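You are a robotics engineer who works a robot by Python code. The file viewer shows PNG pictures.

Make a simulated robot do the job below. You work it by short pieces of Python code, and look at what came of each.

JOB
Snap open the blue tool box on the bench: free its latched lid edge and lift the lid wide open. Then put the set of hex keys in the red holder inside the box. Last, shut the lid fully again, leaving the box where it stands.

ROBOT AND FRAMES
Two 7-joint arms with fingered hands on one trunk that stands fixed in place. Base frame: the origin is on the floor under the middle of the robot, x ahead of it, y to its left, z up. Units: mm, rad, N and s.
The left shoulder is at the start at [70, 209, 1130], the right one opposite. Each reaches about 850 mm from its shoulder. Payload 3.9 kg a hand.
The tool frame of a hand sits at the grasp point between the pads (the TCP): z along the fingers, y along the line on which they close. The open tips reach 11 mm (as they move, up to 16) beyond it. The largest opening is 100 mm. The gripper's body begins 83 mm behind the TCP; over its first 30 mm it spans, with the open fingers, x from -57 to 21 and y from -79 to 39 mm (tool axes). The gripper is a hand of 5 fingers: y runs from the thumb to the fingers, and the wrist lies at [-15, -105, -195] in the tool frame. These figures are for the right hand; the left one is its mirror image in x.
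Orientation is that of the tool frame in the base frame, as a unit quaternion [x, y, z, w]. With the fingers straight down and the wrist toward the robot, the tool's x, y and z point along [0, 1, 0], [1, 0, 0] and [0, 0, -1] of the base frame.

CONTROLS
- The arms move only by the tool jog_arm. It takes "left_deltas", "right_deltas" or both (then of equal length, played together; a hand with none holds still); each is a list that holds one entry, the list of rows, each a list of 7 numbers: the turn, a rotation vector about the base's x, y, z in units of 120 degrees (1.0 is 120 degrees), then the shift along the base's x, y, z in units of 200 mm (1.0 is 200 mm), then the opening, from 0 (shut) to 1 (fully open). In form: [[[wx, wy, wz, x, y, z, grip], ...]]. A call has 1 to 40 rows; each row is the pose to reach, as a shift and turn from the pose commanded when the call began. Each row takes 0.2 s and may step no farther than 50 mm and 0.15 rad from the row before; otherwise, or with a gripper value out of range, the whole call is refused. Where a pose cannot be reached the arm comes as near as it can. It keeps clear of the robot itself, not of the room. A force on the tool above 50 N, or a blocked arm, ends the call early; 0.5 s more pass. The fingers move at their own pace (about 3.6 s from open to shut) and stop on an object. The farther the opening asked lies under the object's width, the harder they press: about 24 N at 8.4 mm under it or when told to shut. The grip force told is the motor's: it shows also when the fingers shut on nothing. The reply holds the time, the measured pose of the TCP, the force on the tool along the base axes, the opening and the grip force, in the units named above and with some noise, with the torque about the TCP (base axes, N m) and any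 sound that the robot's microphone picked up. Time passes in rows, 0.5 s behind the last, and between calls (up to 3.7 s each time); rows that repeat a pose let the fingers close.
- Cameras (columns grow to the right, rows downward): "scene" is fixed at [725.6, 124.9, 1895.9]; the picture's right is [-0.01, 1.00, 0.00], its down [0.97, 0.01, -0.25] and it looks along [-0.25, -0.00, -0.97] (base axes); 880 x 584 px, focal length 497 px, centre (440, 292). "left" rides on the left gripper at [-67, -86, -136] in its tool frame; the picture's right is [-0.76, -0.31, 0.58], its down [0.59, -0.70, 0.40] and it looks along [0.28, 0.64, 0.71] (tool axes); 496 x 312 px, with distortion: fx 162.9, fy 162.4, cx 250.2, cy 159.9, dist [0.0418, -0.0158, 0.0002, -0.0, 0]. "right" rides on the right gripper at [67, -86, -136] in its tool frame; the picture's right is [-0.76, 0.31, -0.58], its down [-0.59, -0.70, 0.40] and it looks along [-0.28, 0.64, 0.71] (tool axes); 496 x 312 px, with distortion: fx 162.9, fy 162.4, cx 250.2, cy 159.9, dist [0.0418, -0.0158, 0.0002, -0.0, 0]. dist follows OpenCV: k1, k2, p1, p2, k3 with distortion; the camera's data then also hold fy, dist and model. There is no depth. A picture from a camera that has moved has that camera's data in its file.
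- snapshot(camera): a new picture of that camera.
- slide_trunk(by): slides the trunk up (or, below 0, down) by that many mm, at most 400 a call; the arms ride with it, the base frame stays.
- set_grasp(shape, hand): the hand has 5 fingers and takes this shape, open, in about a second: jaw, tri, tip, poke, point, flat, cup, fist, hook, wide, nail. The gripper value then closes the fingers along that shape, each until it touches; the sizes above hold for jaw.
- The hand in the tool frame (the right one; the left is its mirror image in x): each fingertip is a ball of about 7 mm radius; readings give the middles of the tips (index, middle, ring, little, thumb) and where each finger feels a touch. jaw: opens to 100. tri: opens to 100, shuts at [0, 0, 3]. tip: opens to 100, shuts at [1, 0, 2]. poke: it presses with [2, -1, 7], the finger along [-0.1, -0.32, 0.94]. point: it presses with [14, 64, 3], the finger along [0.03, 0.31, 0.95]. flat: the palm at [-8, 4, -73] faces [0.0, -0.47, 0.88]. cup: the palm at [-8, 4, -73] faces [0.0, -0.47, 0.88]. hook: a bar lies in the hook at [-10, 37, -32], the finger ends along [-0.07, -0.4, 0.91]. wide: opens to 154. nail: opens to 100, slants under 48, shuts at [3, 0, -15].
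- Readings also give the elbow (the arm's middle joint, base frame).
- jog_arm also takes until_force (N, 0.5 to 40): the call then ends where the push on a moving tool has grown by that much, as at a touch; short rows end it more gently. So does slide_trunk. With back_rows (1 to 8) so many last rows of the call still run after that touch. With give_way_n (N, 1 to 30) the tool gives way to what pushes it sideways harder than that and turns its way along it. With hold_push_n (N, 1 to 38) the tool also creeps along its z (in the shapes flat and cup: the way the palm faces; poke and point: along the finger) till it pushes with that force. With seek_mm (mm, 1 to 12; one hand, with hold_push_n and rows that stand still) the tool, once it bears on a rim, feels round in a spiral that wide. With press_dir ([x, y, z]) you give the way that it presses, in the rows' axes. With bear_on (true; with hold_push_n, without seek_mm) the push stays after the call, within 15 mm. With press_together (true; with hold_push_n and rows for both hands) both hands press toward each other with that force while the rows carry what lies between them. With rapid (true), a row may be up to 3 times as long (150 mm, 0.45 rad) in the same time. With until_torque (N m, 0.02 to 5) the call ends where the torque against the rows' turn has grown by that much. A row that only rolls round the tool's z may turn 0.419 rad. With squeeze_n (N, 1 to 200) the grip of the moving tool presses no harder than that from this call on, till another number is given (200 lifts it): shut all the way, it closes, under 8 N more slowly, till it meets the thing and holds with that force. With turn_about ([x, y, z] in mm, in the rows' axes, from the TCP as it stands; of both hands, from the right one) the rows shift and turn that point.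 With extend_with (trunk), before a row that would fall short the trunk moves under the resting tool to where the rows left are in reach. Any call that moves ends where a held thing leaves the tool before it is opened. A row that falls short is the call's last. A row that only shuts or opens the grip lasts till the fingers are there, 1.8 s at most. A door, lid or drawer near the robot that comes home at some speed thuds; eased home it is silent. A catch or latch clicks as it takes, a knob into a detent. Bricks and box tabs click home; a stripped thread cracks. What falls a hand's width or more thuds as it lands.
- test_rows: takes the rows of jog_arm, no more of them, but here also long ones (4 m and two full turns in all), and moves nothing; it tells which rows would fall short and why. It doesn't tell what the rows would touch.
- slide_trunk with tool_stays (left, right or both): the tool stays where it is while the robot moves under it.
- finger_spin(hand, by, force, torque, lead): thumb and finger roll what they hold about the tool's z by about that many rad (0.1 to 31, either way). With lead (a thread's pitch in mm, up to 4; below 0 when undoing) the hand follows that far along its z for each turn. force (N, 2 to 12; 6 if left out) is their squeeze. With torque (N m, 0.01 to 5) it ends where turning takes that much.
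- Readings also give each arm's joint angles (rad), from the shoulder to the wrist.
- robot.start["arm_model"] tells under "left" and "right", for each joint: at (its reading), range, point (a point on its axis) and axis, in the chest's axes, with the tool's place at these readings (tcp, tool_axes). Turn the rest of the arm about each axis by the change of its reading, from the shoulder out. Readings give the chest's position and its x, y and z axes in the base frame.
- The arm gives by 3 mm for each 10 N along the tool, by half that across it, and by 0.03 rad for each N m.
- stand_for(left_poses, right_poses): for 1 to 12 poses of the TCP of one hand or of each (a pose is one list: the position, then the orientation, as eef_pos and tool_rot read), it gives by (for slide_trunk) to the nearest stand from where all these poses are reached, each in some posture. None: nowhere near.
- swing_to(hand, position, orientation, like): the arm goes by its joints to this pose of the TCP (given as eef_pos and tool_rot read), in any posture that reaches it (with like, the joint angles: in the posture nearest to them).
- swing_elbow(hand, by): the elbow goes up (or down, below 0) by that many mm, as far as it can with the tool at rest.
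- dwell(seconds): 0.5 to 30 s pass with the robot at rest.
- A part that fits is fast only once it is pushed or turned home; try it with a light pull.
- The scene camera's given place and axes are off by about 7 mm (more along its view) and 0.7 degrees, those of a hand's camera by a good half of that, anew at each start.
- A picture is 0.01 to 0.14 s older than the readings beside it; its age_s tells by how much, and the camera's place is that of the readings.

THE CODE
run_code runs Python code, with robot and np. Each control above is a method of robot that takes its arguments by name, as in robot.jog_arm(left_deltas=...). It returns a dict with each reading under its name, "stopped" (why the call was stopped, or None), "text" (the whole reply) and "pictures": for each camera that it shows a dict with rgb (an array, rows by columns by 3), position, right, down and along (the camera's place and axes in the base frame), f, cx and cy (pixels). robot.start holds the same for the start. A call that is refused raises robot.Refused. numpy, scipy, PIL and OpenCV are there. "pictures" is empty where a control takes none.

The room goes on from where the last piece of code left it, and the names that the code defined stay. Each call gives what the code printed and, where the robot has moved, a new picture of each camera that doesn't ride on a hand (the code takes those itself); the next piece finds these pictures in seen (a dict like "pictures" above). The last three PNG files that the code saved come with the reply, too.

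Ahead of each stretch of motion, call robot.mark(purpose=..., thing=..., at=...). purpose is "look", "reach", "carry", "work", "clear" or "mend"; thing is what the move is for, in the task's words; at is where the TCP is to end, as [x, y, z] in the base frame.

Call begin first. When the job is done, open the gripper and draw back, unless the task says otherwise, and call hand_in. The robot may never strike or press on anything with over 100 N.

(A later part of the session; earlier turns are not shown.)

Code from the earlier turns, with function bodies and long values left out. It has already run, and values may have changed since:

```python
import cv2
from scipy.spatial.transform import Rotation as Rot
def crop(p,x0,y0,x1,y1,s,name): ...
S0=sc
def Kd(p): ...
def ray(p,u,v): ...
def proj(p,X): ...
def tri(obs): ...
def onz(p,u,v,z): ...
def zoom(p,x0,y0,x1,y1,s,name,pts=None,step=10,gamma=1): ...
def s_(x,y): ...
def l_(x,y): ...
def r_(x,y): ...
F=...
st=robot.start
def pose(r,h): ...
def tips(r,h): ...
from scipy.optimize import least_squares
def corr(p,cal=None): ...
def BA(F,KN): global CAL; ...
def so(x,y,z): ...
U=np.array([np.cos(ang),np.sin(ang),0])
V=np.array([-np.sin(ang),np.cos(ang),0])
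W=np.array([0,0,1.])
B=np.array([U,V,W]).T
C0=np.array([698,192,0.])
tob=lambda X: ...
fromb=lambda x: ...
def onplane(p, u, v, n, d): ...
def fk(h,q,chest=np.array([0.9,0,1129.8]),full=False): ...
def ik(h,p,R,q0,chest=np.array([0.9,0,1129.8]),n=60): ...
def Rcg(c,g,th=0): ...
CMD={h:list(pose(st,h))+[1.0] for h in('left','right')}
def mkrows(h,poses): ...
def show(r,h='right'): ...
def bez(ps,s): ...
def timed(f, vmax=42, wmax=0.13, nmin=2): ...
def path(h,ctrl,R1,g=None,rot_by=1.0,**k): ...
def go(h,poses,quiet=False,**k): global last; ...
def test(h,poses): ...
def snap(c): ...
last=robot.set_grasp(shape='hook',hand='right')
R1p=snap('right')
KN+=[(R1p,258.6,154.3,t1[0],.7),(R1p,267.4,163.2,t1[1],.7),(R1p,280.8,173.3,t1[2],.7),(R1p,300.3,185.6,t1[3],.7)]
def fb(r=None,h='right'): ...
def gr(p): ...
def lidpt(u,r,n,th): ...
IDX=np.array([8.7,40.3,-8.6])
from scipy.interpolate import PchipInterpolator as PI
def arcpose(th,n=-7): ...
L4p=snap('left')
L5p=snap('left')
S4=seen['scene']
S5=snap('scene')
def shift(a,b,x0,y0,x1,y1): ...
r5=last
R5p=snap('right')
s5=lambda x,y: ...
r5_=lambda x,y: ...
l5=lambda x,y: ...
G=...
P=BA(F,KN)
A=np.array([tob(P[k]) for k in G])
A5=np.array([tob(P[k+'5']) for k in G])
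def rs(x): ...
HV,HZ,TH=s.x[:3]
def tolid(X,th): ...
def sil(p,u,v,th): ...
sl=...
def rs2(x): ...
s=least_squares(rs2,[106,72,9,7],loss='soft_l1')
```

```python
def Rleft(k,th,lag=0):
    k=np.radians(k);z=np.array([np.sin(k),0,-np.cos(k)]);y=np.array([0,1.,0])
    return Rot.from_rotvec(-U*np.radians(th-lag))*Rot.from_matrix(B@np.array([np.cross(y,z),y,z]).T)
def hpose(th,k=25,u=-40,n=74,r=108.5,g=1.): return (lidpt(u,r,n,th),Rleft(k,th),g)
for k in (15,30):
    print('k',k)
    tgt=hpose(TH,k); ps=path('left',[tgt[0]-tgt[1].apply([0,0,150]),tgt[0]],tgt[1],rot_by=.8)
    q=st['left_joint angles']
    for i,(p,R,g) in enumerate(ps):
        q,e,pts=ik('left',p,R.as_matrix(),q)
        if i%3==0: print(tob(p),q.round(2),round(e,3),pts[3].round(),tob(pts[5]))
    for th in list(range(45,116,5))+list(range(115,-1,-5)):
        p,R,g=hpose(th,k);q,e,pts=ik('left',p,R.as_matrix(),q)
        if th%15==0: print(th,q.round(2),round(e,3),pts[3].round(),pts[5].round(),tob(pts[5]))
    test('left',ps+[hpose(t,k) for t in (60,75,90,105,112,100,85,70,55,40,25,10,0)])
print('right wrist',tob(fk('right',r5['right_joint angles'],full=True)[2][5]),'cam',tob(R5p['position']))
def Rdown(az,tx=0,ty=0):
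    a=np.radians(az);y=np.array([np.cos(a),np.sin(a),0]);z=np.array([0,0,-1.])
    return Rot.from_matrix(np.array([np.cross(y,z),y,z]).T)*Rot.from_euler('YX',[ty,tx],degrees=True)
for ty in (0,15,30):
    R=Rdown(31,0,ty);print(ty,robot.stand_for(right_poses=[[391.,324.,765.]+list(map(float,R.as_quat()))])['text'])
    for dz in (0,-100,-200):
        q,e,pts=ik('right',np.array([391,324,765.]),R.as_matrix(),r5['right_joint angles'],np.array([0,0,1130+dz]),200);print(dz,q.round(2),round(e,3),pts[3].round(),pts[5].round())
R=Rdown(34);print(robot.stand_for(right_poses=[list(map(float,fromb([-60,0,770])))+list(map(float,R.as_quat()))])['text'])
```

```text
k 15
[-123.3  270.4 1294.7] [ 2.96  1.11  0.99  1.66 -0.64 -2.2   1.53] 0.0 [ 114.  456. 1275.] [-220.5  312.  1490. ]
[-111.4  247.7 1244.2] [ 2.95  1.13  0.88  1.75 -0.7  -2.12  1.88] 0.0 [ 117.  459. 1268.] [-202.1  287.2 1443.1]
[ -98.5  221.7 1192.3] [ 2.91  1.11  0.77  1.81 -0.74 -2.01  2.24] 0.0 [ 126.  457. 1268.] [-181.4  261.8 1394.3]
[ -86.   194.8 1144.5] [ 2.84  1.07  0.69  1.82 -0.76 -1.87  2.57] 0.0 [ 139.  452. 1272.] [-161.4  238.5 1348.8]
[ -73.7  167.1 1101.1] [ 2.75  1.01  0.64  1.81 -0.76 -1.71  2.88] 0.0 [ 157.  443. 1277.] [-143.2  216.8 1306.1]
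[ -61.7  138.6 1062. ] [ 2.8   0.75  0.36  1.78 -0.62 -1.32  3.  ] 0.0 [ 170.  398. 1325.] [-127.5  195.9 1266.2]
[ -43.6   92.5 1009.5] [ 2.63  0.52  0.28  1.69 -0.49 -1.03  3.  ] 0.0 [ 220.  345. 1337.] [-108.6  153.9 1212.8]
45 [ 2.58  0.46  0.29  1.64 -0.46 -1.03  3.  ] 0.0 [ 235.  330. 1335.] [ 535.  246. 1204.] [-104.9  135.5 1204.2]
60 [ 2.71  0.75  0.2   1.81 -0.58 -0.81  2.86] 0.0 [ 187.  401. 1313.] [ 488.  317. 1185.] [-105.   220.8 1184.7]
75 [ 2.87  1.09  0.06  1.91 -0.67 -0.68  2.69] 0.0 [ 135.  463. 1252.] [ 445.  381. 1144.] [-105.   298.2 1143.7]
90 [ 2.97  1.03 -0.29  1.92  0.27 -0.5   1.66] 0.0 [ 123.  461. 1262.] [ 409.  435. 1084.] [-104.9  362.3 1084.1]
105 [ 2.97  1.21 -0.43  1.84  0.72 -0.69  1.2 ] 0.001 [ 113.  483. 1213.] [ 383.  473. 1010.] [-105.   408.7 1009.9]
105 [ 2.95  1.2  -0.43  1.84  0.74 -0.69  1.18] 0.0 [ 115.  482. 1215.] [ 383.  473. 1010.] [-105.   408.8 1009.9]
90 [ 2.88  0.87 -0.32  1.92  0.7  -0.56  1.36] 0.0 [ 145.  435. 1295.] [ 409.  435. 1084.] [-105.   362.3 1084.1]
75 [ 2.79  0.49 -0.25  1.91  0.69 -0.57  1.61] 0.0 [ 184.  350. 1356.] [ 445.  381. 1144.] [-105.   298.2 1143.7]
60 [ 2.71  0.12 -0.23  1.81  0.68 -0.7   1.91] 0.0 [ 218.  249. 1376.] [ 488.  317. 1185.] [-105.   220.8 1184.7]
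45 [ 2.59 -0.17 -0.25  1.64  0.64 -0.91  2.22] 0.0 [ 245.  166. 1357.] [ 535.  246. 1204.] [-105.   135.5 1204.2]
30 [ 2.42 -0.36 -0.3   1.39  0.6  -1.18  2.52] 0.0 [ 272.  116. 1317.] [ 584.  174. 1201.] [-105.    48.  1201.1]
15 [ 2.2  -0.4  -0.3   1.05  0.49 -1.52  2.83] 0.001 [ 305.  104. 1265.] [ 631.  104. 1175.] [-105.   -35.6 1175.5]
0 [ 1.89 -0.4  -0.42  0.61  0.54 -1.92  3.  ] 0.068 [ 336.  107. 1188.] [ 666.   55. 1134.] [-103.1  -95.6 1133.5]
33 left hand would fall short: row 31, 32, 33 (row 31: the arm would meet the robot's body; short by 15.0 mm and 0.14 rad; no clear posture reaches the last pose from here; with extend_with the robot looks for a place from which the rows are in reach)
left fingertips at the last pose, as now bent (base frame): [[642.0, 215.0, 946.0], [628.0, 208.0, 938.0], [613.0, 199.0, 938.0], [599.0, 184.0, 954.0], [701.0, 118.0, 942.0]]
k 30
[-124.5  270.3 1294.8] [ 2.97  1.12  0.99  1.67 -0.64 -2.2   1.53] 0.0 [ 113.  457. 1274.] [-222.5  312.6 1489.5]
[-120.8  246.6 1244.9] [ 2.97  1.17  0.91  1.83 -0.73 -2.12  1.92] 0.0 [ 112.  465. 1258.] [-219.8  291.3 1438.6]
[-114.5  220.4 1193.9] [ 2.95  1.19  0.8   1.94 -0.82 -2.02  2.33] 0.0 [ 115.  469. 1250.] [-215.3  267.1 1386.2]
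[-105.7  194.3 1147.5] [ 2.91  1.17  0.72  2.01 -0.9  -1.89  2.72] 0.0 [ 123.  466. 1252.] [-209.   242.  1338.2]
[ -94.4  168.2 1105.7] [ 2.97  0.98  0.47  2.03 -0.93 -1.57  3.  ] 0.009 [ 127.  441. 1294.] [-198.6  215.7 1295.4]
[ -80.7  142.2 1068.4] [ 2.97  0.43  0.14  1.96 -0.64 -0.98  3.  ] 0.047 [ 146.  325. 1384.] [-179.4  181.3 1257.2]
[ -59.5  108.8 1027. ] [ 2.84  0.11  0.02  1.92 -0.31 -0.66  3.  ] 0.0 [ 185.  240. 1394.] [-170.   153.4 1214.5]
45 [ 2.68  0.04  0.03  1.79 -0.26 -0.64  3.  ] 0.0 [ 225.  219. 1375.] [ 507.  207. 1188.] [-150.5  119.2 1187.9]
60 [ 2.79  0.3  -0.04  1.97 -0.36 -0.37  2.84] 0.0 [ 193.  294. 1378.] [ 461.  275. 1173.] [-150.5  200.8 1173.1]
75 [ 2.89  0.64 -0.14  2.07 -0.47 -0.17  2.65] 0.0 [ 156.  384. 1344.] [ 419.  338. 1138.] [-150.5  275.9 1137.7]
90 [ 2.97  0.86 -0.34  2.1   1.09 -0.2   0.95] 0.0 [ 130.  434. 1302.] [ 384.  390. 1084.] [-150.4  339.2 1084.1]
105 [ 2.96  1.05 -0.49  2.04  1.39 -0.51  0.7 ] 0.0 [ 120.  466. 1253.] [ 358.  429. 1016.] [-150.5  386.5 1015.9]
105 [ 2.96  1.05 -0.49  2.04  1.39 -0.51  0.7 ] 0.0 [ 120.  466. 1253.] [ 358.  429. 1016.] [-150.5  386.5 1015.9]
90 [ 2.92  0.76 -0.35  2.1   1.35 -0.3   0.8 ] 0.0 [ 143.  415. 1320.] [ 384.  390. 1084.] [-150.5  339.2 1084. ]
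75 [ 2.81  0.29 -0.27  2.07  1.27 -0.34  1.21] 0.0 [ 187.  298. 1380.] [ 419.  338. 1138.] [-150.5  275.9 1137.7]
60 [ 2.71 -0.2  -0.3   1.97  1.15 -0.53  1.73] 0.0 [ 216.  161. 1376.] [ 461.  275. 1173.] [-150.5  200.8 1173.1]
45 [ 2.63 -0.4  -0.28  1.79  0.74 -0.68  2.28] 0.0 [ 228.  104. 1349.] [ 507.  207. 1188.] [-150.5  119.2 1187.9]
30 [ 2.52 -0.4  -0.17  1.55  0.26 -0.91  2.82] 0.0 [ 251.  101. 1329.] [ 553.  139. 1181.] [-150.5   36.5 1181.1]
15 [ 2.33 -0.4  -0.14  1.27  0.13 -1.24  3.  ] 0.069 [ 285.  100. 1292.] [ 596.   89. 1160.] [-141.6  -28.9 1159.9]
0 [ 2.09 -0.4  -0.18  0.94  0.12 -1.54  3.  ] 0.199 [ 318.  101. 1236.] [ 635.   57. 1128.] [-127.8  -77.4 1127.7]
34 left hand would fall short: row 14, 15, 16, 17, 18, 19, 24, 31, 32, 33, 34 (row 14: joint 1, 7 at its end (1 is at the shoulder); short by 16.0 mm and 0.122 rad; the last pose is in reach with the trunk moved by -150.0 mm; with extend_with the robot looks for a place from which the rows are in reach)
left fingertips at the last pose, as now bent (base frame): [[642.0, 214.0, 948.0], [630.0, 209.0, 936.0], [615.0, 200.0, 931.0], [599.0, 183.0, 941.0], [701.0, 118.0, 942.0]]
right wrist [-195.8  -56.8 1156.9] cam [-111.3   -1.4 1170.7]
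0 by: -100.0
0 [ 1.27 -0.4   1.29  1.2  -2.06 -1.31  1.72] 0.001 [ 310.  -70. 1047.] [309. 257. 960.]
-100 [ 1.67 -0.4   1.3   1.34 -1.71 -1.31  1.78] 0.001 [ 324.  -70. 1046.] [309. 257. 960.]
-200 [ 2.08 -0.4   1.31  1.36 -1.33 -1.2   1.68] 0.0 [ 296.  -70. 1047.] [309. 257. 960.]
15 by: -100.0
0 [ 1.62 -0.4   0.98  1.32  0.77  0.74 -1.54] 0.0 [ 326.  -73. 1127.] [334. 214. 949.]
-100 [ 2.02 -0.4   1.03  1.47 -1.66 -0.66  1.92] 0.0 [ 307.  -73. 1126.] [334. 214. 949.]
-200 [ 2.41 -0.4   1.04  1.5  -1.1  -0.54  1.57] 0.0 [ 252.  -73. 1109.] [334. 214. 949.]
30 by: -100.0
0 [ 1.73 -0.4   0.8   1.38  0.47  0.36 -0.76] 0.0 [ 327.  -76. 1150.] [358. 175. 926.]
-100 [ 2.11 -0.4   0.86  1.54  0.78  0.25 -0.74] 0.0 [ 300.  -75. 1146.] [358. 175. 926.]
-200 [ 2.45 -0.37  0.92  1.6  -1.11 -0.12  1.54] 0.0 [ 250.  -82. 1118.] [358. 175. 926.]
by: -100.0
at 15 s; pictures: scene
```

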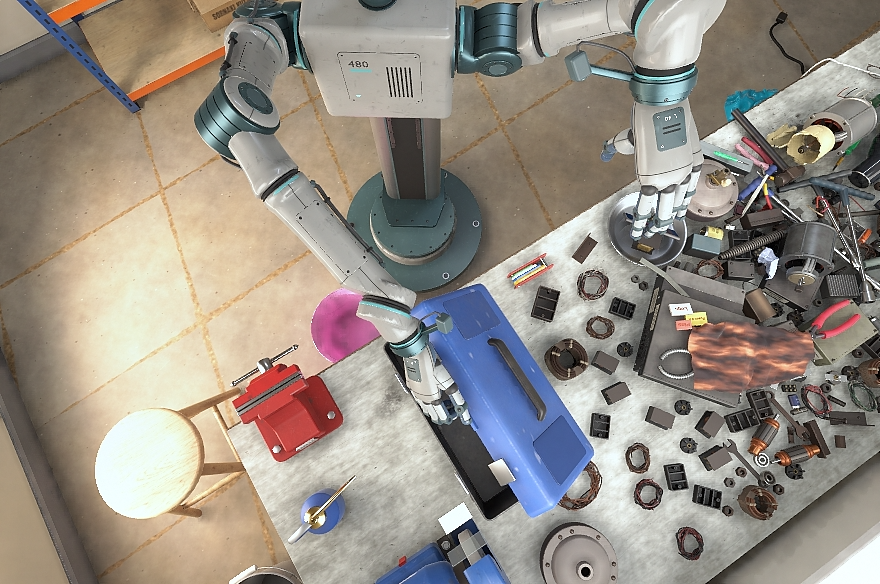

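```python
print(tolid(tips(r5,'right'),TH))
LIDX=np.array([-5.7,55.6,0.4])
def Rl(phi,yaw=15):
    return Rot.from_rotvec(W*np.radians(yaw))*Rot.from_rotvec(-U*np.radians(phi))*Rdown(33.8-90)
LT=np.array(st['left_fingertips'])
phif=PI([0,40,78,115,140],[-15,0,20,42,55])
def lpose(th,u=10,r=168,gap=0):
    R=Rl(float(phif(th)));p=lidpt(u,r,67,th)-R.apply(LIDX)
    nmin=tolid(p+R.apply(LT),th)[:,2].min();t=np.radians(th);nv=V*np.sin(t)+W*np.cos(t)
    return (p+nv*(67+gap-nmin),R,1.)
hf2=PI([0,3,14,30,46.5,70,95],[6,7,16,25,32,38,42]);rf2=PI([0,10,16,28,46.5,70,95],[215,214,211.5,206.5,205,202,202])
def rpose(th,n=-1.8,dr=0):
    R=Rcg(55,30,float(hf2(th)));return (lidpt(-4,float(rf2(th))+dr,n,th)-R.apply(IDX),R,1.)
print(rpose(TH)[0]-CMD['right'][0])
tg=lpose(76)
lp=path('left',[tg[0]+B@[-20,70,110],tg[0]],tg[1]);n1=len(lp)
rp=[rpose(TH+(64-TH)*((i+1)/n1)**2) for i in range(n1)]
lt=[76.5,77.5,79.5,82,85,88,91,94,97,100,102.5,105,107,109,111,113,115]
rt=[66.5,69,72,75,78,81,83.5,85.5,87,87.5]+[87.5]*7
lp+=[lpose(t) for t in lt];rp+=[rpose(t) for t in rt]
def test2(lp,rp): print(len(lp),robot.test_rows(left_deltas=mkrows('left',lp),right_deltas=mkrows('right',rp))['text'])
test2(lp,rp)
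def hull(h,p,R,T):
    s=1 if h=='right' else -1
    return p+R.apply(np.vstack([T,np.array([[67*s,-86,-136],[-15*s,-105,-195],[-15*s,-60,-135],[-15*s,-10,-95],[10*s,25,-72],[-45*s,20,-75]])]))
q=st['left_joint angles'];RT=np.array(r5['right_fingertips'])
for a,b in zip(lp,rp):
    q,e,pts=ik('left',a[0],a[1].as_matrix(),q);Hl=hull('left',a[0],a[1],LT);Hr=hull('right',b[0],b[1],RT)
    print(tob(Hl[0]),q.round(2),round(e,3),pts[3].round(),np.linalg.norm(Hl[:,None]-Hr[None],axis=2).min().round())
print(tolid(hull('left',*lpose(76)[:2],LT),76));print(hull('left',*lpose(115)[:2],LT).round())
```

```text
[[ -4.3 205.8  -1.9]
 [ -9.8 198.1 -18.7]
 [-27.5 197.  -29.8]
 [-51.  202.4 -37.8]
 [ 12.5 244.6  28. ]]
[-0.4736524   0.7075335  -1.20412394]
28 every row is in reach
left fingertips at the last pose, as now bent (base frame): [[575.0, 393.0, 995.0], [589.0, 403.0, 993.0], [599.0, 417.0, 997.0], [596.0, 440.0, 1009.0], [517.0, 452.0, 917.0]]
right fingertips at the last pose, as now bent (base frame): [[643.0, 267.0, 1074.0], [644.0, 257.0, 1057.0], [634.0, 240.0, 1050.0], [619.0, 219.0, 1050.0], [655.0, 279.0, 1122.0]]
[ -66.   249.6 1290.5] [ 2.93  1.15  1.02  1.67 -0.68 -2.16  1.43] 0.0 [ 115.  461. 1265.] 282.0
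[ -53.1  242.  1269.1] [ 2.87  1.22  1.05  1.72 -0.77 -2.06  1.31] 0.0 [ 118.  471. 1244.] 267.0
[ -36.3  230.1 1238.2] [ 2.79  1.32  1.08  1.77 -0.89 -1.89  1.12] 0.0 [ 118.  481. 1216.] 248.0
[ -21.9  217.3 1207.9] [ 2.71  1.39  1.08  1.79 -0.97 -1.72  0.91] 0.0 [ 116.  487. 1194.] 231.0
[ -10.1  203.8 1178.8] [ 2.63  1.44  1.07  1.79 -1.01 -1.55  0.7 ] 0.0 [ 114.  491. 1178.] 217.0
[-1.1000e+00  1.8970e+02  1.1509e+03] [ 2.56  1.47  1.04  1.78 -1.01 -1.38  0.48] 0.0 [ 113.  493. 1167.] 207.0
[   5.4  175.2 1124.2] [ 2.5   1.47  1.01  1.74 -0.97 -1.23  0.25] 0.001 [ 116.  493. 1163.] 200.0
[   9.4  160.2 1098.6] [ 2.42  1.45  0.98  1.69 -0.88 -1.11 -0.  ] 0.0 [ 122.  492. 1162.] 177.0
[  10.9  144.8 1074.1] [ 2.33  1.41  0.96  1.63 -0.73 -1.01 -0.27] 0.0 [ 133.  489. 1165.] 154.0
[  10.6  133.8 1057.6] [ 2.26  1.38  0.96  1.58 -0.61 -0.97 -0.47] 0.0 [ 143.  487. 1167.] 132.0
[  10.   128.2 1049.6] [ 2.22  1.35  0.96  1.55 -0.54 -0.96 -0.56] 0.0 [ 150.  485. 1168.] 117.0
[  10.   129.8 1049.4] [ 2.22  1.36  0.96  1.55 -0.54 -0.96 -0.57] 0.0 [ 148.  485. 1167.] 110.0
[  10.   132.9 1048.9] [ 2.21  1.37  0.97  1.56 -0.53 -0.95 -0.59] 0.0 [ 145.  486. 1164.] 106.0
[  10.   139.1 1047.8] [ 2.21  1.4   0.97  1.56 -0.52 -0.95 -0.62] 0.001 [ 140.  488. 1160.] 102.0
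[  10.   146.8 1046.1] [ 2.2   1.43  0.97  1.57 -0.5  -0.94 -0.66] 0.001 [ 133.  491. 1154.] 101.0
[  10.   155.9 1043.6] [ 2.19  1.47  0.98  1.58 -0.46 -0.93 -0.72] 0.0 [ 125.  493. 1148.] 101.0
[  10.   164.9 1040.6] [ 2.18  1.5   0.98  1.58 -0.43 -0.92 -0.78] 0.0 [ 117.  494. 1142.] 101.0
[  10.   173.8 1037.2] [ 2.16  1.53  0.98  1.58 -0.38 -0.92 -0.84] 0.0 [ 110.  496. 1136.] 102.0
[  10.   182.4 1033.3] [ 2.15  1.56  0.97  1.58 -0.33 -0.91 -0.91] 0.0 [ 104.  496. 1131.] 105.0
[  10.   190.8 1028.9] [ 2.14  1.58  0.96  1.57 -0.27 -0.91 -0.99] 0.0 [  98.  497. 1127.] 110.0
[  10.   199.  1024.2] [ 2.13  1.6   0.95  1.57 -0.2  -0.91 -1.07] 0.0 [  93.  497. 1123.] 118.0
[  10.   205.6 1019.9] [ 2.12  1.62  0.93  1.56 -0.15 -0.92 -1.13] 0.0 [  89.  498. 1120.] 126.0
[  10.   212.  1015.3] [ 2.11  1.63  0.91  1.55 -0.08 -0.92 -1.2 ] 0.0 [  86.  498. 1118.] 133.0
[  10.   217.  1011.4] [ 2.11  1.64  0.9   1.54 -0.03 -0.93 -1.25] 0.0 [  84.  498. 1116.] 139.0
[  10.   221.9 1007.4] [ 2.11  1.64  0.88  1.53  0.02 -0.94 -1.3 ] 0.0 [  83.  498. 1115.] 146.0
[  10.   226.6 1003.2] [ 2.1   1.65  0.86  1.51  0.08 -0.95 -1.36] 0.0 [  82.  498. 1113.] 152.0
[ 10.  231.2 998.8] [ 2.1   1.65  0.84  1.5   0.14 -0.97 -1.41] 0.0 [  81.  498. 1113.] 158.0
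[ 10.  235.6 994.3] [ 2.09  1.65  0.81  1.49  0.2  -0.98 -1.46] 0.0 [  81.  498. 1112.] 164.0
[[ 10.  168.   67. ]
 [ 26.7 164.3  67.8]
 [ 43.  168.2  73.5]
 [ 54.7 181.4  92.8]
 [-11.8 104.8 158.8]
 [-95.3 211.  238.7]
 [-25.7 245.4 306. ]
 [ -9.7 218.9 237.7]
 [  5.9 212.  176. ]
 [ -7.7 212.9 129.2]
 [ 43.9 209.3 148.6]]
[[ 575.  393.  994.]
 [ 589.  403.  992.]
 [ 599.  417.  997.]
 [ 595.  441. 1008.]
 [ 517.  452.  916.]
 [ 387.  477. 1001.]
 [ 401.  574. 1032.]
 [ 456.  525. 1018.]
 [ 504.  483. 1021.]
 [ 519.  437. 1028.]
 [ 551.  482. 1027.]]
at 15 s; pictures: scene
```

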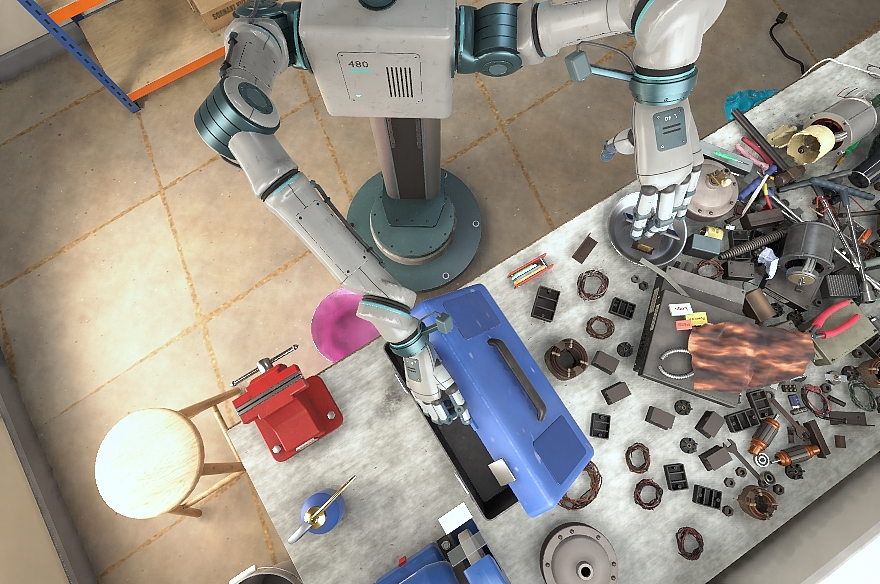

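```python
def go2(lp,rp,**k):
    global last
    last=robot.jog_arm(left_deltas=mkrows('left',lp),right_deltas=mkrows('right',rp),**k)
    for h,ps in(('left',lp),('right',rp)):
        CMD[h]=list(pose(last,h))+[ps[-1][2]] if last['stopped'] else list(ps[-1])
        p,R=pose(last,h); print(h,'err',(p-ps[-1][0]).round(1),round((R*ps[-1][1].inv()).magnitude(),3))
    print(last['text']);return last
robot.mark(purpose='work',thing='lid of the blue tool box',at=[float(x) for x in rp[-1][0]])
r6=go2(lp,rp)
L6p=snap('left');R6p=snap('right');zoom(corr(L6p),0,0,496,312,2.5,'l.png',tips(last,'left'),step=50);zoom(R6p,0,0,496,312,2.5,'r.png',step=50)
```

```text
left err [-0.8  0.2 -0.3] 0.005
right err [0.2 1.5 1.7] 0.009
clock: 22.0
left_eef_pos: [546.9, 425.2, 957.1]
left_tool_rot: [0.851, 0.386, 0.148, 0.324]
left_contact_force: [0.3, 0.4, -0.8]
left_moment: [-0.01, 0.02, -0.01]
left_width: 100.0
left_finger_force: 0.1
left_shape: jaw
left_fingertips: [[-6.0, 56.2, -1.1], [10.9, 57.1, 4.5], [27.8, 58.5, -0.5], [42.5, 54.2, -20.8], [0.3, -57.8, 3.0]]
left_joint angles: [1.962, 1.634, 0.93, 1.484, 0.218, -0.979, -1.475]
left_elbow: [85.1, 497.4, 1114.3]
right_eef_pos: [602.7, 275.0, 1063.5]
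right_tool_rot: [0.735, 0.594, 0.235, -0.227]
right_contact_force: [-0.1, -0.2, -0.7]
right_moment: [0.0, 0.0, -0.01]
right_width: 40.1
right_finger_force: 0.0
right_shape: hook
right_fingertips: [[8.8, 39.5, -9.1], [-10.2, 44.7, -3.2], [-29.4, 38.5, -8.7], [-48.2, 28.7, -22.7], [49.2, 48.6, -39.2]]
right_joint angles: [2.115, -0.201, 1.11, 1.124, -1.286, -0.848, 2.145]
right_elbow: [313.7, -129.3, 1264.6]
left joints allow a turn about the tool's z of: [2.967, -0.873]
right joints allow a turn about the tool's z of: [0.349, -1.92]
trunk travel left (down, up): [-773.0, 67.0]
chest position: [-0.1, -0.2, 1130.1]
chest axes: [[1.0, 0.0, 0.0], [0.0, 1.0, -0.0002], [0.0, 0.0002, 1.0]]
at 22 s; pictures: scene, l.png, r.png
```

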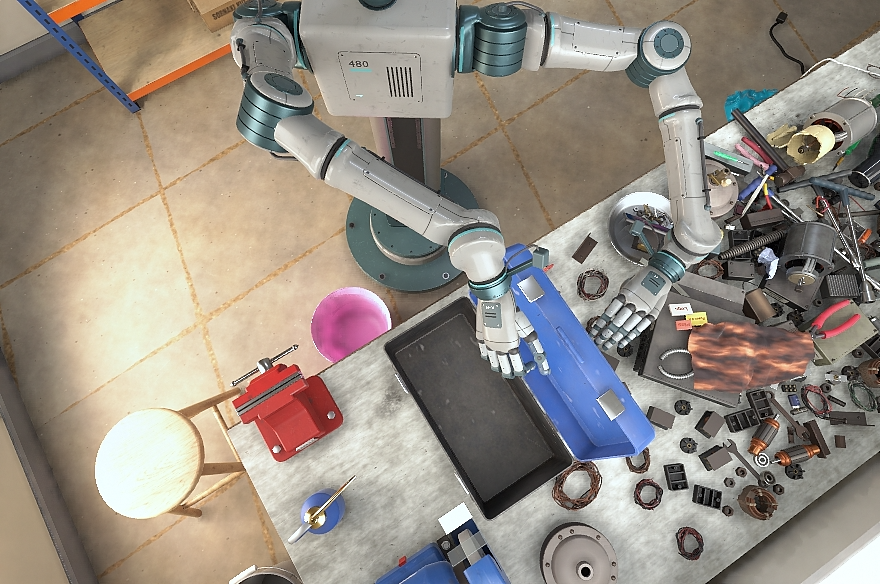

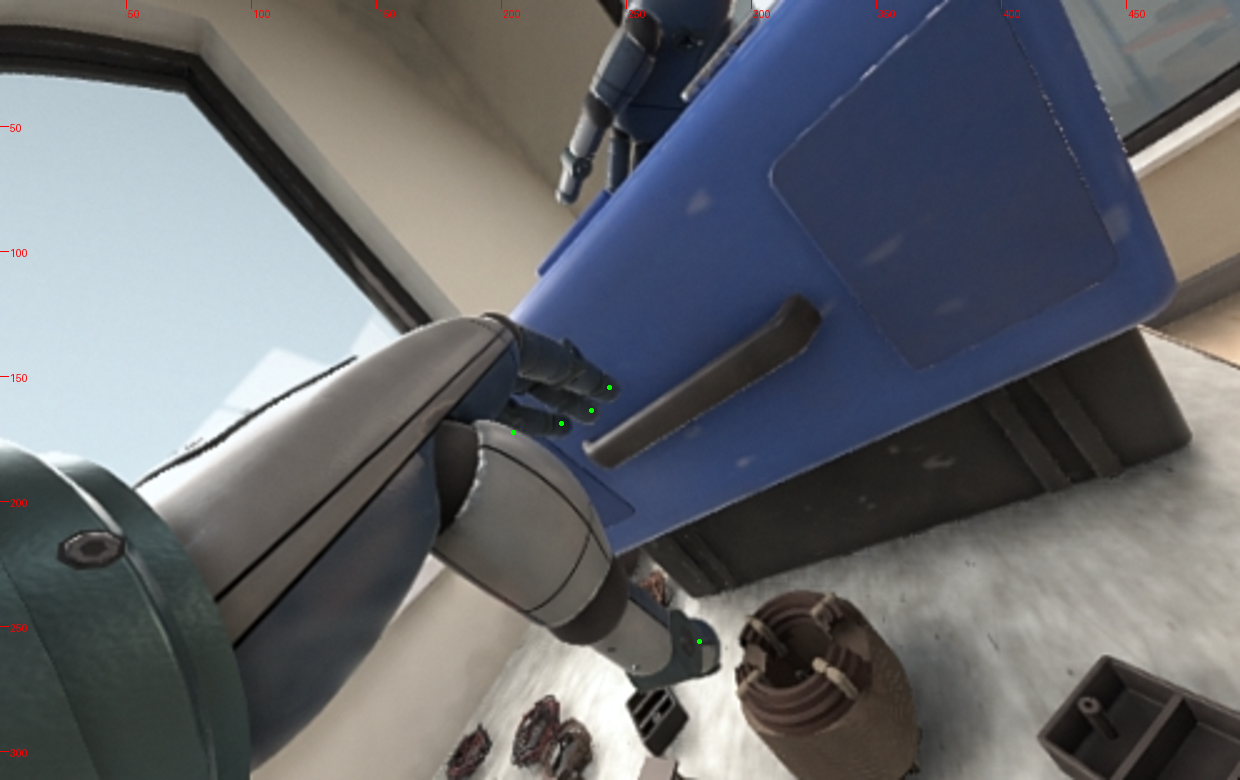

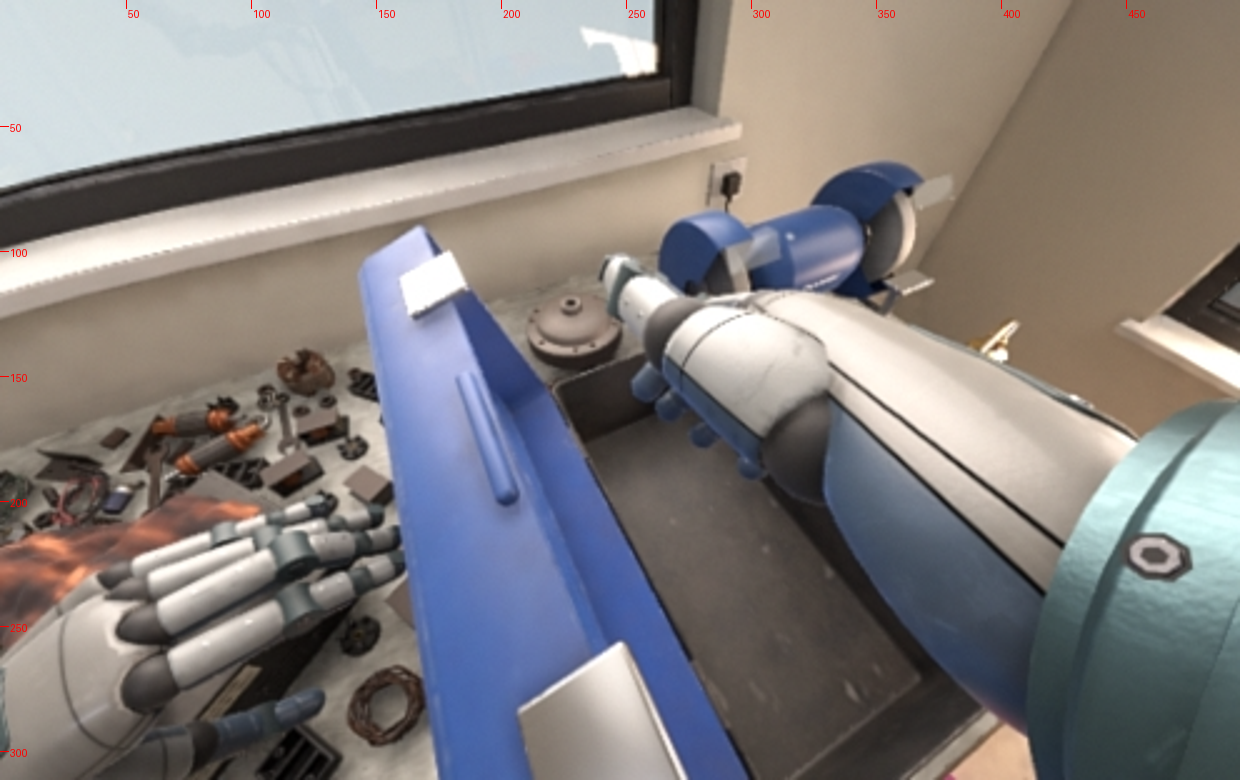

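```python
S6=seen['scene'];S6['cam']='s';S=corr(S0)
X,e=tri([(corr(R6p),507/2.5-.5,498/2.5-.5),(corr(L6p),606/2.5-.5,194/2.5-.5)]);b=tob(X);print(b,e,np.degrees(np.arctan2(b[2]-HZ,HV-b[1])-np.arctan2(11,216)),np.hypot(b[2]-HZ,HV-b[1]))
for th in (100,103,105,107,110): print(th,proj(corr(L6p),lidpt(-73,180,59,th))*2.5+1.25,'want 698,201',proj(corr(L6p),lidpt(6,41,59,th))*2.5+1.25,'744,461')
print('rim',[tob(onz(S,u,v,872)) for u,v in [(383,346),(489,520),(575,461),(464,295)]])
zoom(S6,370,230,670,530,3.6,'a.png',gamma=.55,step=20)
hx=[(507,276.5),(514,287.5),(545.3,253.3),(552.7,264)]
for z in (758,765,772): 
    H=np.array([onz(S,u,v,z) for u,v in hx]);d=H[2]+H[3]-H[0]-H[1];print(z,H.mean(0),np.linalg.norm(d)/2,np.degrees(np.arctan2(d[1],d[0])),np.linalg.norm(H[1]-H[0]),np.linalg.norm(H[3]-H[2]))
print('tray corners',[onz(S,u,v,765) for u,v in [(540,284.5),(559.5,290.5),(530.5,316)]])
print('box foot',[tob(onplane(corr(L6p),u/2.5-.5,v/2.5-.5,V,100)) for u,v in [(900,540),(1170,453)]])
print('tray peg',tri([(corr(L6p),1087/2.5-.5,704/2.5-.5),(S,542.5,315)]),tri([(corr(L6p),1107/2.5-.5,656/2.5-.5),(S,530.5,316)]))
```

```text
[ -29.9  166.5 1079.2] [0.9, 0.9] 103.78741823802123 218.03703688113737
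100 [[703.44895778 193.62072429]] want 698,201 [[744.84803632 457.99514964]] 744,461
103 [[706.46635825 201.97348192]] want 698,201 [[747.8693682  463.15166366]] 744,461
105 [[709.0081901  208.33986371]] want 698,201 [[749.95067405 466.57582542]] 744,461
107 [[712.0012416 215.3735994]] want 698,201 [[752.08117213 469.98102927]] 744,461
110 [[717.38674056 227.22513851]] want 698,201 [[755.36025297 475.03794403]] 744,461
rim [array([-196.1, -100.9,  872. ]), array([ 197.4, -101. ,  872. ]), array([198.6, 100.2, 872. ]), array([-197. ,   99.2,  872. ])]
758 [387.775 325.275 758.   ] 110.27014555173128 122.93346997080474 31.059459106687633 31.345972628074534
765 [389.825 324.    765.   ] 109.59106943542437 122.9142799084832 30.974182797936788 31.207851576165876
772 [391.9  322.75 772.  ] 108.89719922936496 122.93122740171124 30.75142273131445 30.9012944712677
tray corners [array([424.1, 347.2, 765. ]), array([437.5, 392.4, 765. ]), array([499.9, 323.5, 765. ])]
box foot [array([-21.4, 100. , 751.7]), array([-175.5,  100. ,  753.1])]
tray peg (array([498.2, 351.3, 767.8]), [1.0, 1.0]) (array([499.2, 324. , 761.8]), [0.0, 0.0])
at 22 s; pictures: a.png
```

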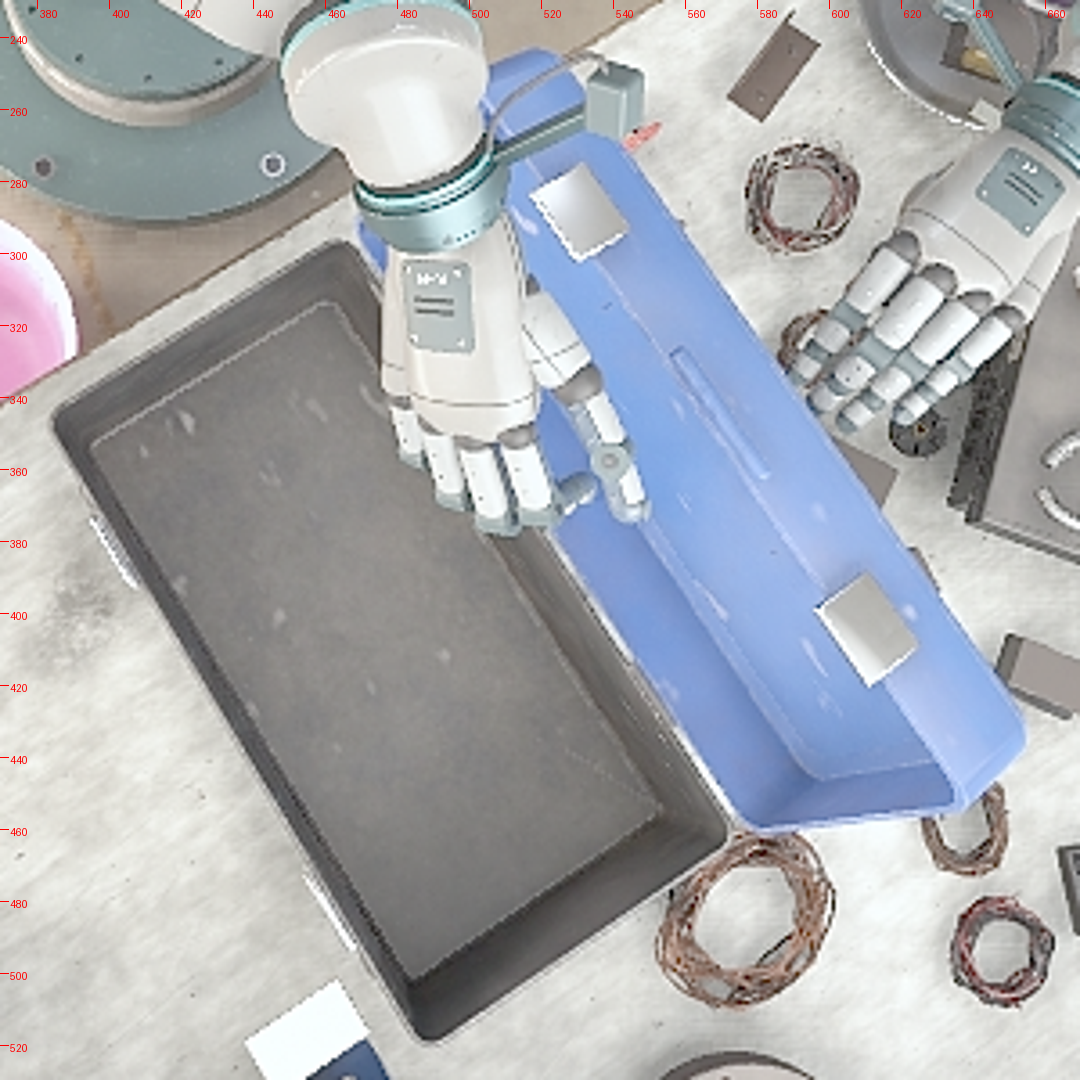

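```python
THO=103.6
def spheres(w=100,hook=False):
    s=[]
    def cap(a,b,r,n=4):
        for t in np.linspace(0,1,n): s.append(list(np.array(a)*(1-t)+np.array(b)*t)+[r])
    y=43 if hook else w/2+7
    for x,xm,z in((6,12,0),(-11,-9,4),(-28,-29,0),(-44,-48,-17)):
        cap([x,y,z],[(x+xm)/2,(y+60)/2,z-35],8);cap([(x+xm)/2,(y+60)/2,z-35],[xm,25,-80],11)
        cap([xm*.8-3,25,-80],[xm*.6-7,-50,-120],17)
    if hook: cap([49,49,-40],[35,0,-75],12);cap([35,0,-75],[10,-40,-100],19)
    else: cap([0,-y,3],[3,-(y+50)/2,-48],11);cap([3,-(y+50)/2,-48],[5,-42,-95],19)
    cap([-15,-68,-146],[-15,-105,-195],42);cap([67,-86,-136],[70,-105,-160],22,2)
    return np.array(s)
def dbox(Q,lo,hi): return np.linalg.norm(np.maximum(0,np.maximum(np.array(lo)-Q,Q-np.array(hi))),axis=-1)
def clear(p,R,sp,th=THO,extra=None):
    X=p+R.apply(sp[:,:3]);r=sp[:,3]
    if extra is not None: X=np.vstack([X,extra[:,:3]]);r=np.r_[r,extra[:,3]]
    Q=tolid(X,th);Qb=tob(X)
    dl=min((dbox(Q,[-202,0,0],[202,217,61])-r).min(),(dbox(Q,[-131,208,-10],[131,219,28])-r).min(),(dbox(Q,[-85,97,60],[85,119,82])-r).min())
    db=min((dbox(Qb,lo,hi)-r).min() for lo,hi in(([-202,-107,750],[-194,103,874]),([194,-107,750],[202,103,874]),([-202,-107,750],[202,-99,874]),([-202,95,750],[202,103,874])))
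    return round(dl),round(db)
def check(ps,hook=False,q=None,dz=0,th=THO,held=None):
    q=last['right_joint angles'] if q is None else q
    sl=spheres();sl[:,0]*=-1;XL=CMD['left'][0]+CMD['left'][1].apply(sl[:,:3])
    for p,R,g in ps:
        q,e,pts=ik('right',p,R.as_matrix(),q,np.array([0,0,1130.+dz]));sp=spheres(g*100,hook)
        if held is not None: sp=np.vstack([sp,held])
        ex=np.array([list(pts[3]*(1-t)+pts[5]*t)+[42] for t in np.linspace(0,1,8)])
        X=p+R.apply(sp[:,:3]);dL=(np.linalg.norm(X[:,None]-XL[None],axis=2)-sp[:,3][:,None]-sl[:,3][None]).min()
        print(tob(p).round(),clear(p,R,sp,th,ex),round(dL),q.round(2),round(e,3))
    return q
RG=Rdown(33,0,10)
wp=fromb([-290,140,1020])
pA=path('right',[fromb([-160,80,1075]),fromb([-275,90,1070]),wp],RG)
save=list(CMD['right']);q=check(pA,hook=True)
CMD['right']=list(pA[-1])
HEX=np.array([389.5,324.3,762.]);pg=HEX-2*U+2*V;pab=pg+W*65+V*4
pB=path('right',[fromb([-295,260,950]),pab+[0,0,50]+V*15,pab],RG,g=.5);print();q=check(pB+[(pg,RG,.5)],q=q)
CMD['right']=save
test('right',pA+pB+[(pg,RG,.5)])
```

```text
[ -47.  117. 1063.] (45, 164) 146 [ 2.15 -0.15  1.1   1.22 -1.32 -0.82  2.15] 0.0
[ -74.  110. 1065.] (50, 169) 157 [ 2.2  -0.06  1.11  1.36 -1.34 -0.81  2.13] 0.0
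[-113.  102. 1068.] (55, 174) 175 [ 2.26  0.06  1.11  1.54 -1.36 -0.8   2.08] 0.0
[-152.   97. 1068.] (56, 177) 195 [ 2.31  0.16  1.12  1.7  -1.36 -0.8   2.01] 0.0
[-192.   96. 1066.] (48, 175) 208 [ 2.35  0.26  1.13  1.84 -1.36 -0.81  1.92] 0.0
[-228.  100. 1061.] (43, 169) 221 [ 2.37  0.32  1.15  1.96 -1.34 -0.83  1.83] 0.0
[-257.  108. 1052.] (22, 163) 230 [ 2.39  0.36  1.17  2.04 -1.33 -0.84  1.75] 0.0
[-278.  121. 1038.] (13, 154) 235 [ 2.39  0.35  1.19  2.09 -1.32 -0.86  1.68] 0.0
[-287.  133. 1027.] (23, 146) 235 [ 2.37  0.32  1.2   2.1  -1.33 -0.86  1.63] 0.0
[-290.  140. 1020.] (26, 140) 234 [ 2.37  0.3   1.2   2.1  -1.33 -0.86  1.61] 0.001

[-290.  152. 1013.] (31, 139) 245 [ 2.37  0.25  1.2   2.09 -1.36 -0.85  1.66] 0.0
[-288.  176.  998.] (29, 130) 234 [ 2.36  0.16  1.2   2.07 -1.41 -0.84  1.76] 0.0
[-279.  207.  974.] (21, 122) 208 [ 2.34  0.02  1.2   2.   -1.48 -0.82  1.87] 0.0
[-265.  235.  950.] (7, 116) 177 [ 2.29 -0.11  1.18  1.91 -1.53 -0.81  1.93] 0.0
[-245.  259.  924.] (-1, 116) 151 [ 2.23 -0.23  1.16  1.79 -1.57 -0.8   1.95] 0.0
[-223.  277.  896.] (14, 123) 132 [ 2.15 -0.34  1.11  1.65 -1.59 -0.78  1.94] 0.0
[-200.  288.  865.] (29, 124) 120 [ 1.99 -0.4   1.1   1.5  -1.65 -0.82  1.9 ] 0.0
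[-187.  290.  840.] (34, 120) 121 [ 1.82 -0.4   1.11  1.41 -1.73 -0.88  1.86] 0.0
[-185.  288.  827.] (34, 114) 124 [ 1.78 -0.4   1.1   1.39 -1.77 -0.88  1.86] 0.0
[-185.  284.  762.] (43, 108) 148 [ 1.55 -0.4   1.05  1.29 -1.97 -0.88  1.86] 0.0
20 every row is in reach
right fingertips at the last pose, as now bent (base frame): [[416.0, 354.0, 774.0], [430.0, 342.0, 764.0], [435.0, 322.0, 767.0], [437.0, 298.0, 778.0], [404.0, 387.0, 810.0]]
at 22 s; pictures: scene
```

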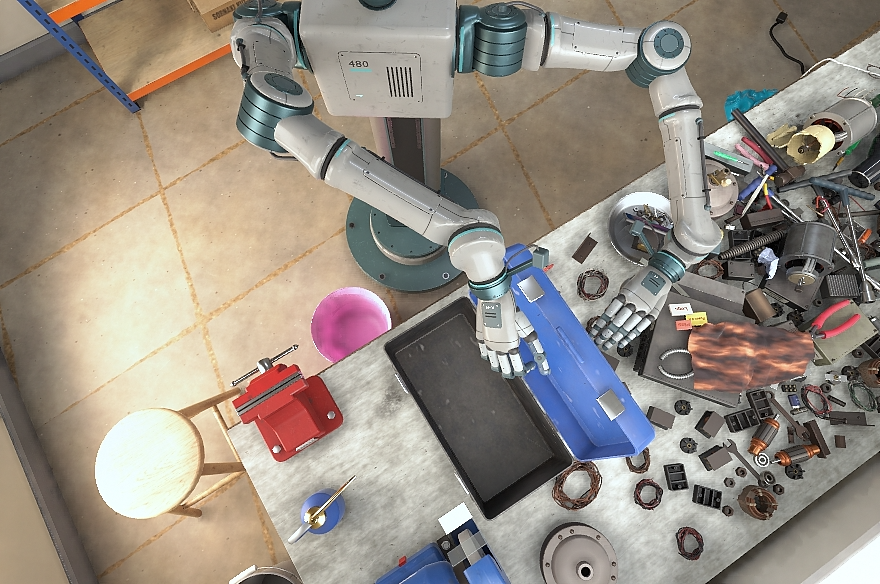

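```python
wp=fromb([-300,130,1005])
pA=path('right',[fromb([-160,75,1070]),fromb([-290,65,1055]),wp],RG)
save=list(CMD['right']);q=check(pA,hook=True)
CMD['right']=list(pA[-1])
pab=pg+W*55-U*8
pB=path('right',[fromb([-315,230,925]),fromb([-255,292,865]),pab],RG,g=.52);print();q=check(pB+[(pg,RG,.5)],q=q)
print([clear(p,R,spheres(100)) for p,R,g in pB])
CMD['right']=save
test('right',pA+pB+[(pg,RG,.5)])
```

```text
[ -48.  116. 1063.] (46, 164) 146 [ 2.15 -0.14  1.1   1.22 -1.32 -0.82  2.15] 0.0
[ -75.  107. 1064.] (52, 167) 158 [ 2.2  -0.05  1.1   1.37 -1.34 -0.8   2.13] 0.0
[-114.   97. 1064.] (60, 172) 178 [ 2.26  0.07  1.1   1.55 -1.37 -0.79  2.08] 0.0
[-154.   89. 1062.] (59, 174) 199 [ 2.3   0.18  1.1   1.72 -1.39 -0.78  2.01] 0.0
[-194.   84. 1058.] (54, 167) 215 [ 2.34  0.28  1.11  1.87 -1.39 -0.79  1.93] 0.0
[-233.   85. 1050.] (51, 159) 230 [ 2.38  0.36  1.11  2.   -1.39 -0.8   1.84] 0.0
[-266.   92. 1039.] (31, 152) 242 [ 2.39  0.41  1.12  2.09 -1.39 -0.81  1.76] 0.0
[-288.  106. 1024.] (25, 144) 247 [ 2.39  0.4   1.14  2.15 -1.39 -0.82  1.7 ] 0.0
[-298.  121. 1012.] (33, 135) 246 [ 2.38  0.36  1.15  2.16 -1.4  -0.82  1.66] 0.0
[-300.  130. 1005.] (36, 130) 244 [ 2.37  0.32  1.16  2.15 -1.4  -0.82  1.65] 0.001

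[-301.  141.  996.] (42, 127) 258 [ 2.37  0.28  1.16  2.16 -1.44 -0.81  1.71] 0.0
[-302.  163.  978.] (43, 116) 251 [ 2.36  0.19  1.15  2.15 -1.52 -0.8   1.83] 0.0
[-299.  194.  952.] (40, 108) 230 [ 2.33  0.06  1.15  2.1  -1.61 -0.8   1.98] 0.0
[-290.  223.  925.] (31, 102) 204 [ 2.28 -0.08  1.14  2.02 -1.68 -0.81  2.08] 0.0
[-275.  248.  898.] (17, 104) 182 [ 2.22 -0.2   1.12  1.91 -1.73 -0.81  2.13] 0.0
[-253.  269.  871.] (22, 107) 163 [ 2.14 -0.32  1.09  1.77 -1.75 -0.8   2.12] 0.0
[-226.  282.  844.] (31, 112) 147 [ 2.03 -0.4   1.04  1.61 -1.76 -0.78  2.06] 0.0
[-204.  284.  826.] (34, 111) 142 [ 1.87 -0.4   1.05  1.49 -1.79 -0.84  1.96] 0.0
[-193.  284.  817.] (35, 109) 135 [ 1.79 -0.4   1.06  1.43 -1.81 -0.85  1.91] 0.0
[-185.  284.  762.] (43, 108) 148 [ 1.55 -0.4   1.05  1.29 -1.97 -0.88  1.86] 0.0
[(30, 117), (31, 105), (28, 96), (19, 91), (7, 97), (20, 107), (31, 112), (34, 111), (35, 109)]
20 every row is in reach
right fingertips at the last pose, as now bent (base frame): [[416.0, 354.0, 774.0], [430.0, 342.0, 764.0], [435.0, 322.0, 767.0], [437.0, 298.0, 778.0], [404.0, 387.0, 810.0]]
at 22 s; pictures: scene
```

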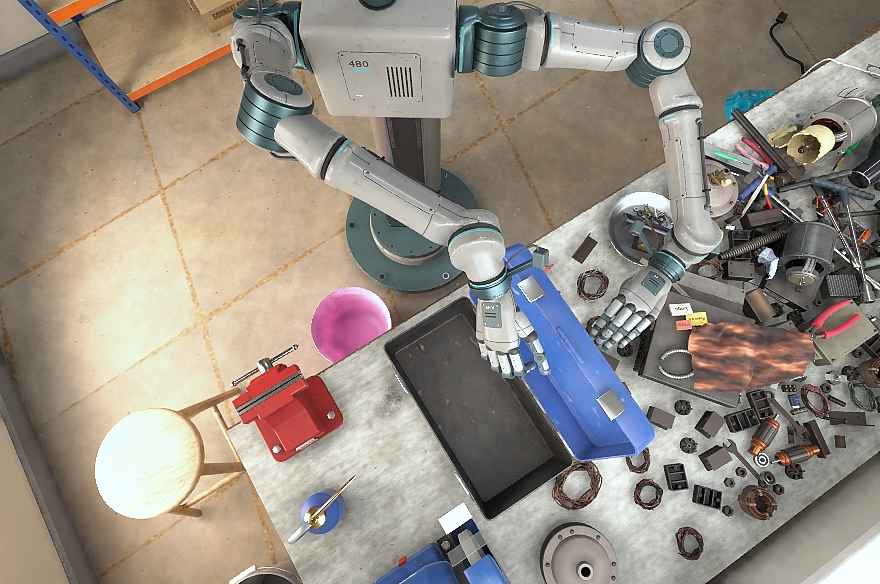

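```python
robot.mark(purpose='reach',thing='set of hex keys in the red holder',at=[float(x) for x in pg])
go('right',pA,quiet=True);print(last['stopped'])
assert not last['stopped']
last=robot.set_grasp(shape='jaw',hand='right');print(last['stopped'],last['right_width'])
R7p=snap('right')
pB=path('right',[fromb([-320,230,915]),fromb([-260,294,855]),pab],RG,g=.52,vmax=36)
r8=go('right',pB)
R8p=snap('right')
HB=np.array([HEX+U*a+V*b+W*5 for a in(-16,16) for b in(-54,54)])
zoom(corr(R7p),0,0,496,312,2.5,'r0.png',HB,step=50);zoom(corr(R8p),0,0,496,312,2.5,'r.png',np.vstack([HB,tips(last,'right')]),step=50)
```

```text
err [-1.4  1.6  0. ] 0.004
None
None 98.5
t 28.2 stopped None
   right_eef_pos: [378.8, 321.3, 818.1]
   right_tool_rot: [0.476, 0.875, 0.039, -0.077]
   right_contact_force: [0.7, 0.0, 0.3]
   right_moment: [-0.01, -0.05, -0.05]
   right_width: 52.4
   right_finger_force: 0.1
   right_shape: jaw
   right_fingertips: [[6.0, 32.6, 4.1], [-11.1, 33.2, 3.1], [-27.0, 34.0, 0.9], [-43.2, 35.5, -12.8], [0.4, -33.7, 2.9]]
   right_joint angles: [1.637, -0.339, 1.171, 1.414, -1.866, -0.998, 1.848]
   right_elbow: [333.5, -87.0, 1140.2]
   right joints allow a turn about the tool's z of: [0.349, -0.524]
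   trunk travel left (down, up): [-773.0, 67.0]
   chest position: [0.0, -0.2, 1130.1]
   err [-1.3  0.9  1.1] 0.005
at 28 s; pictures: scene, r0.png, r.png
```

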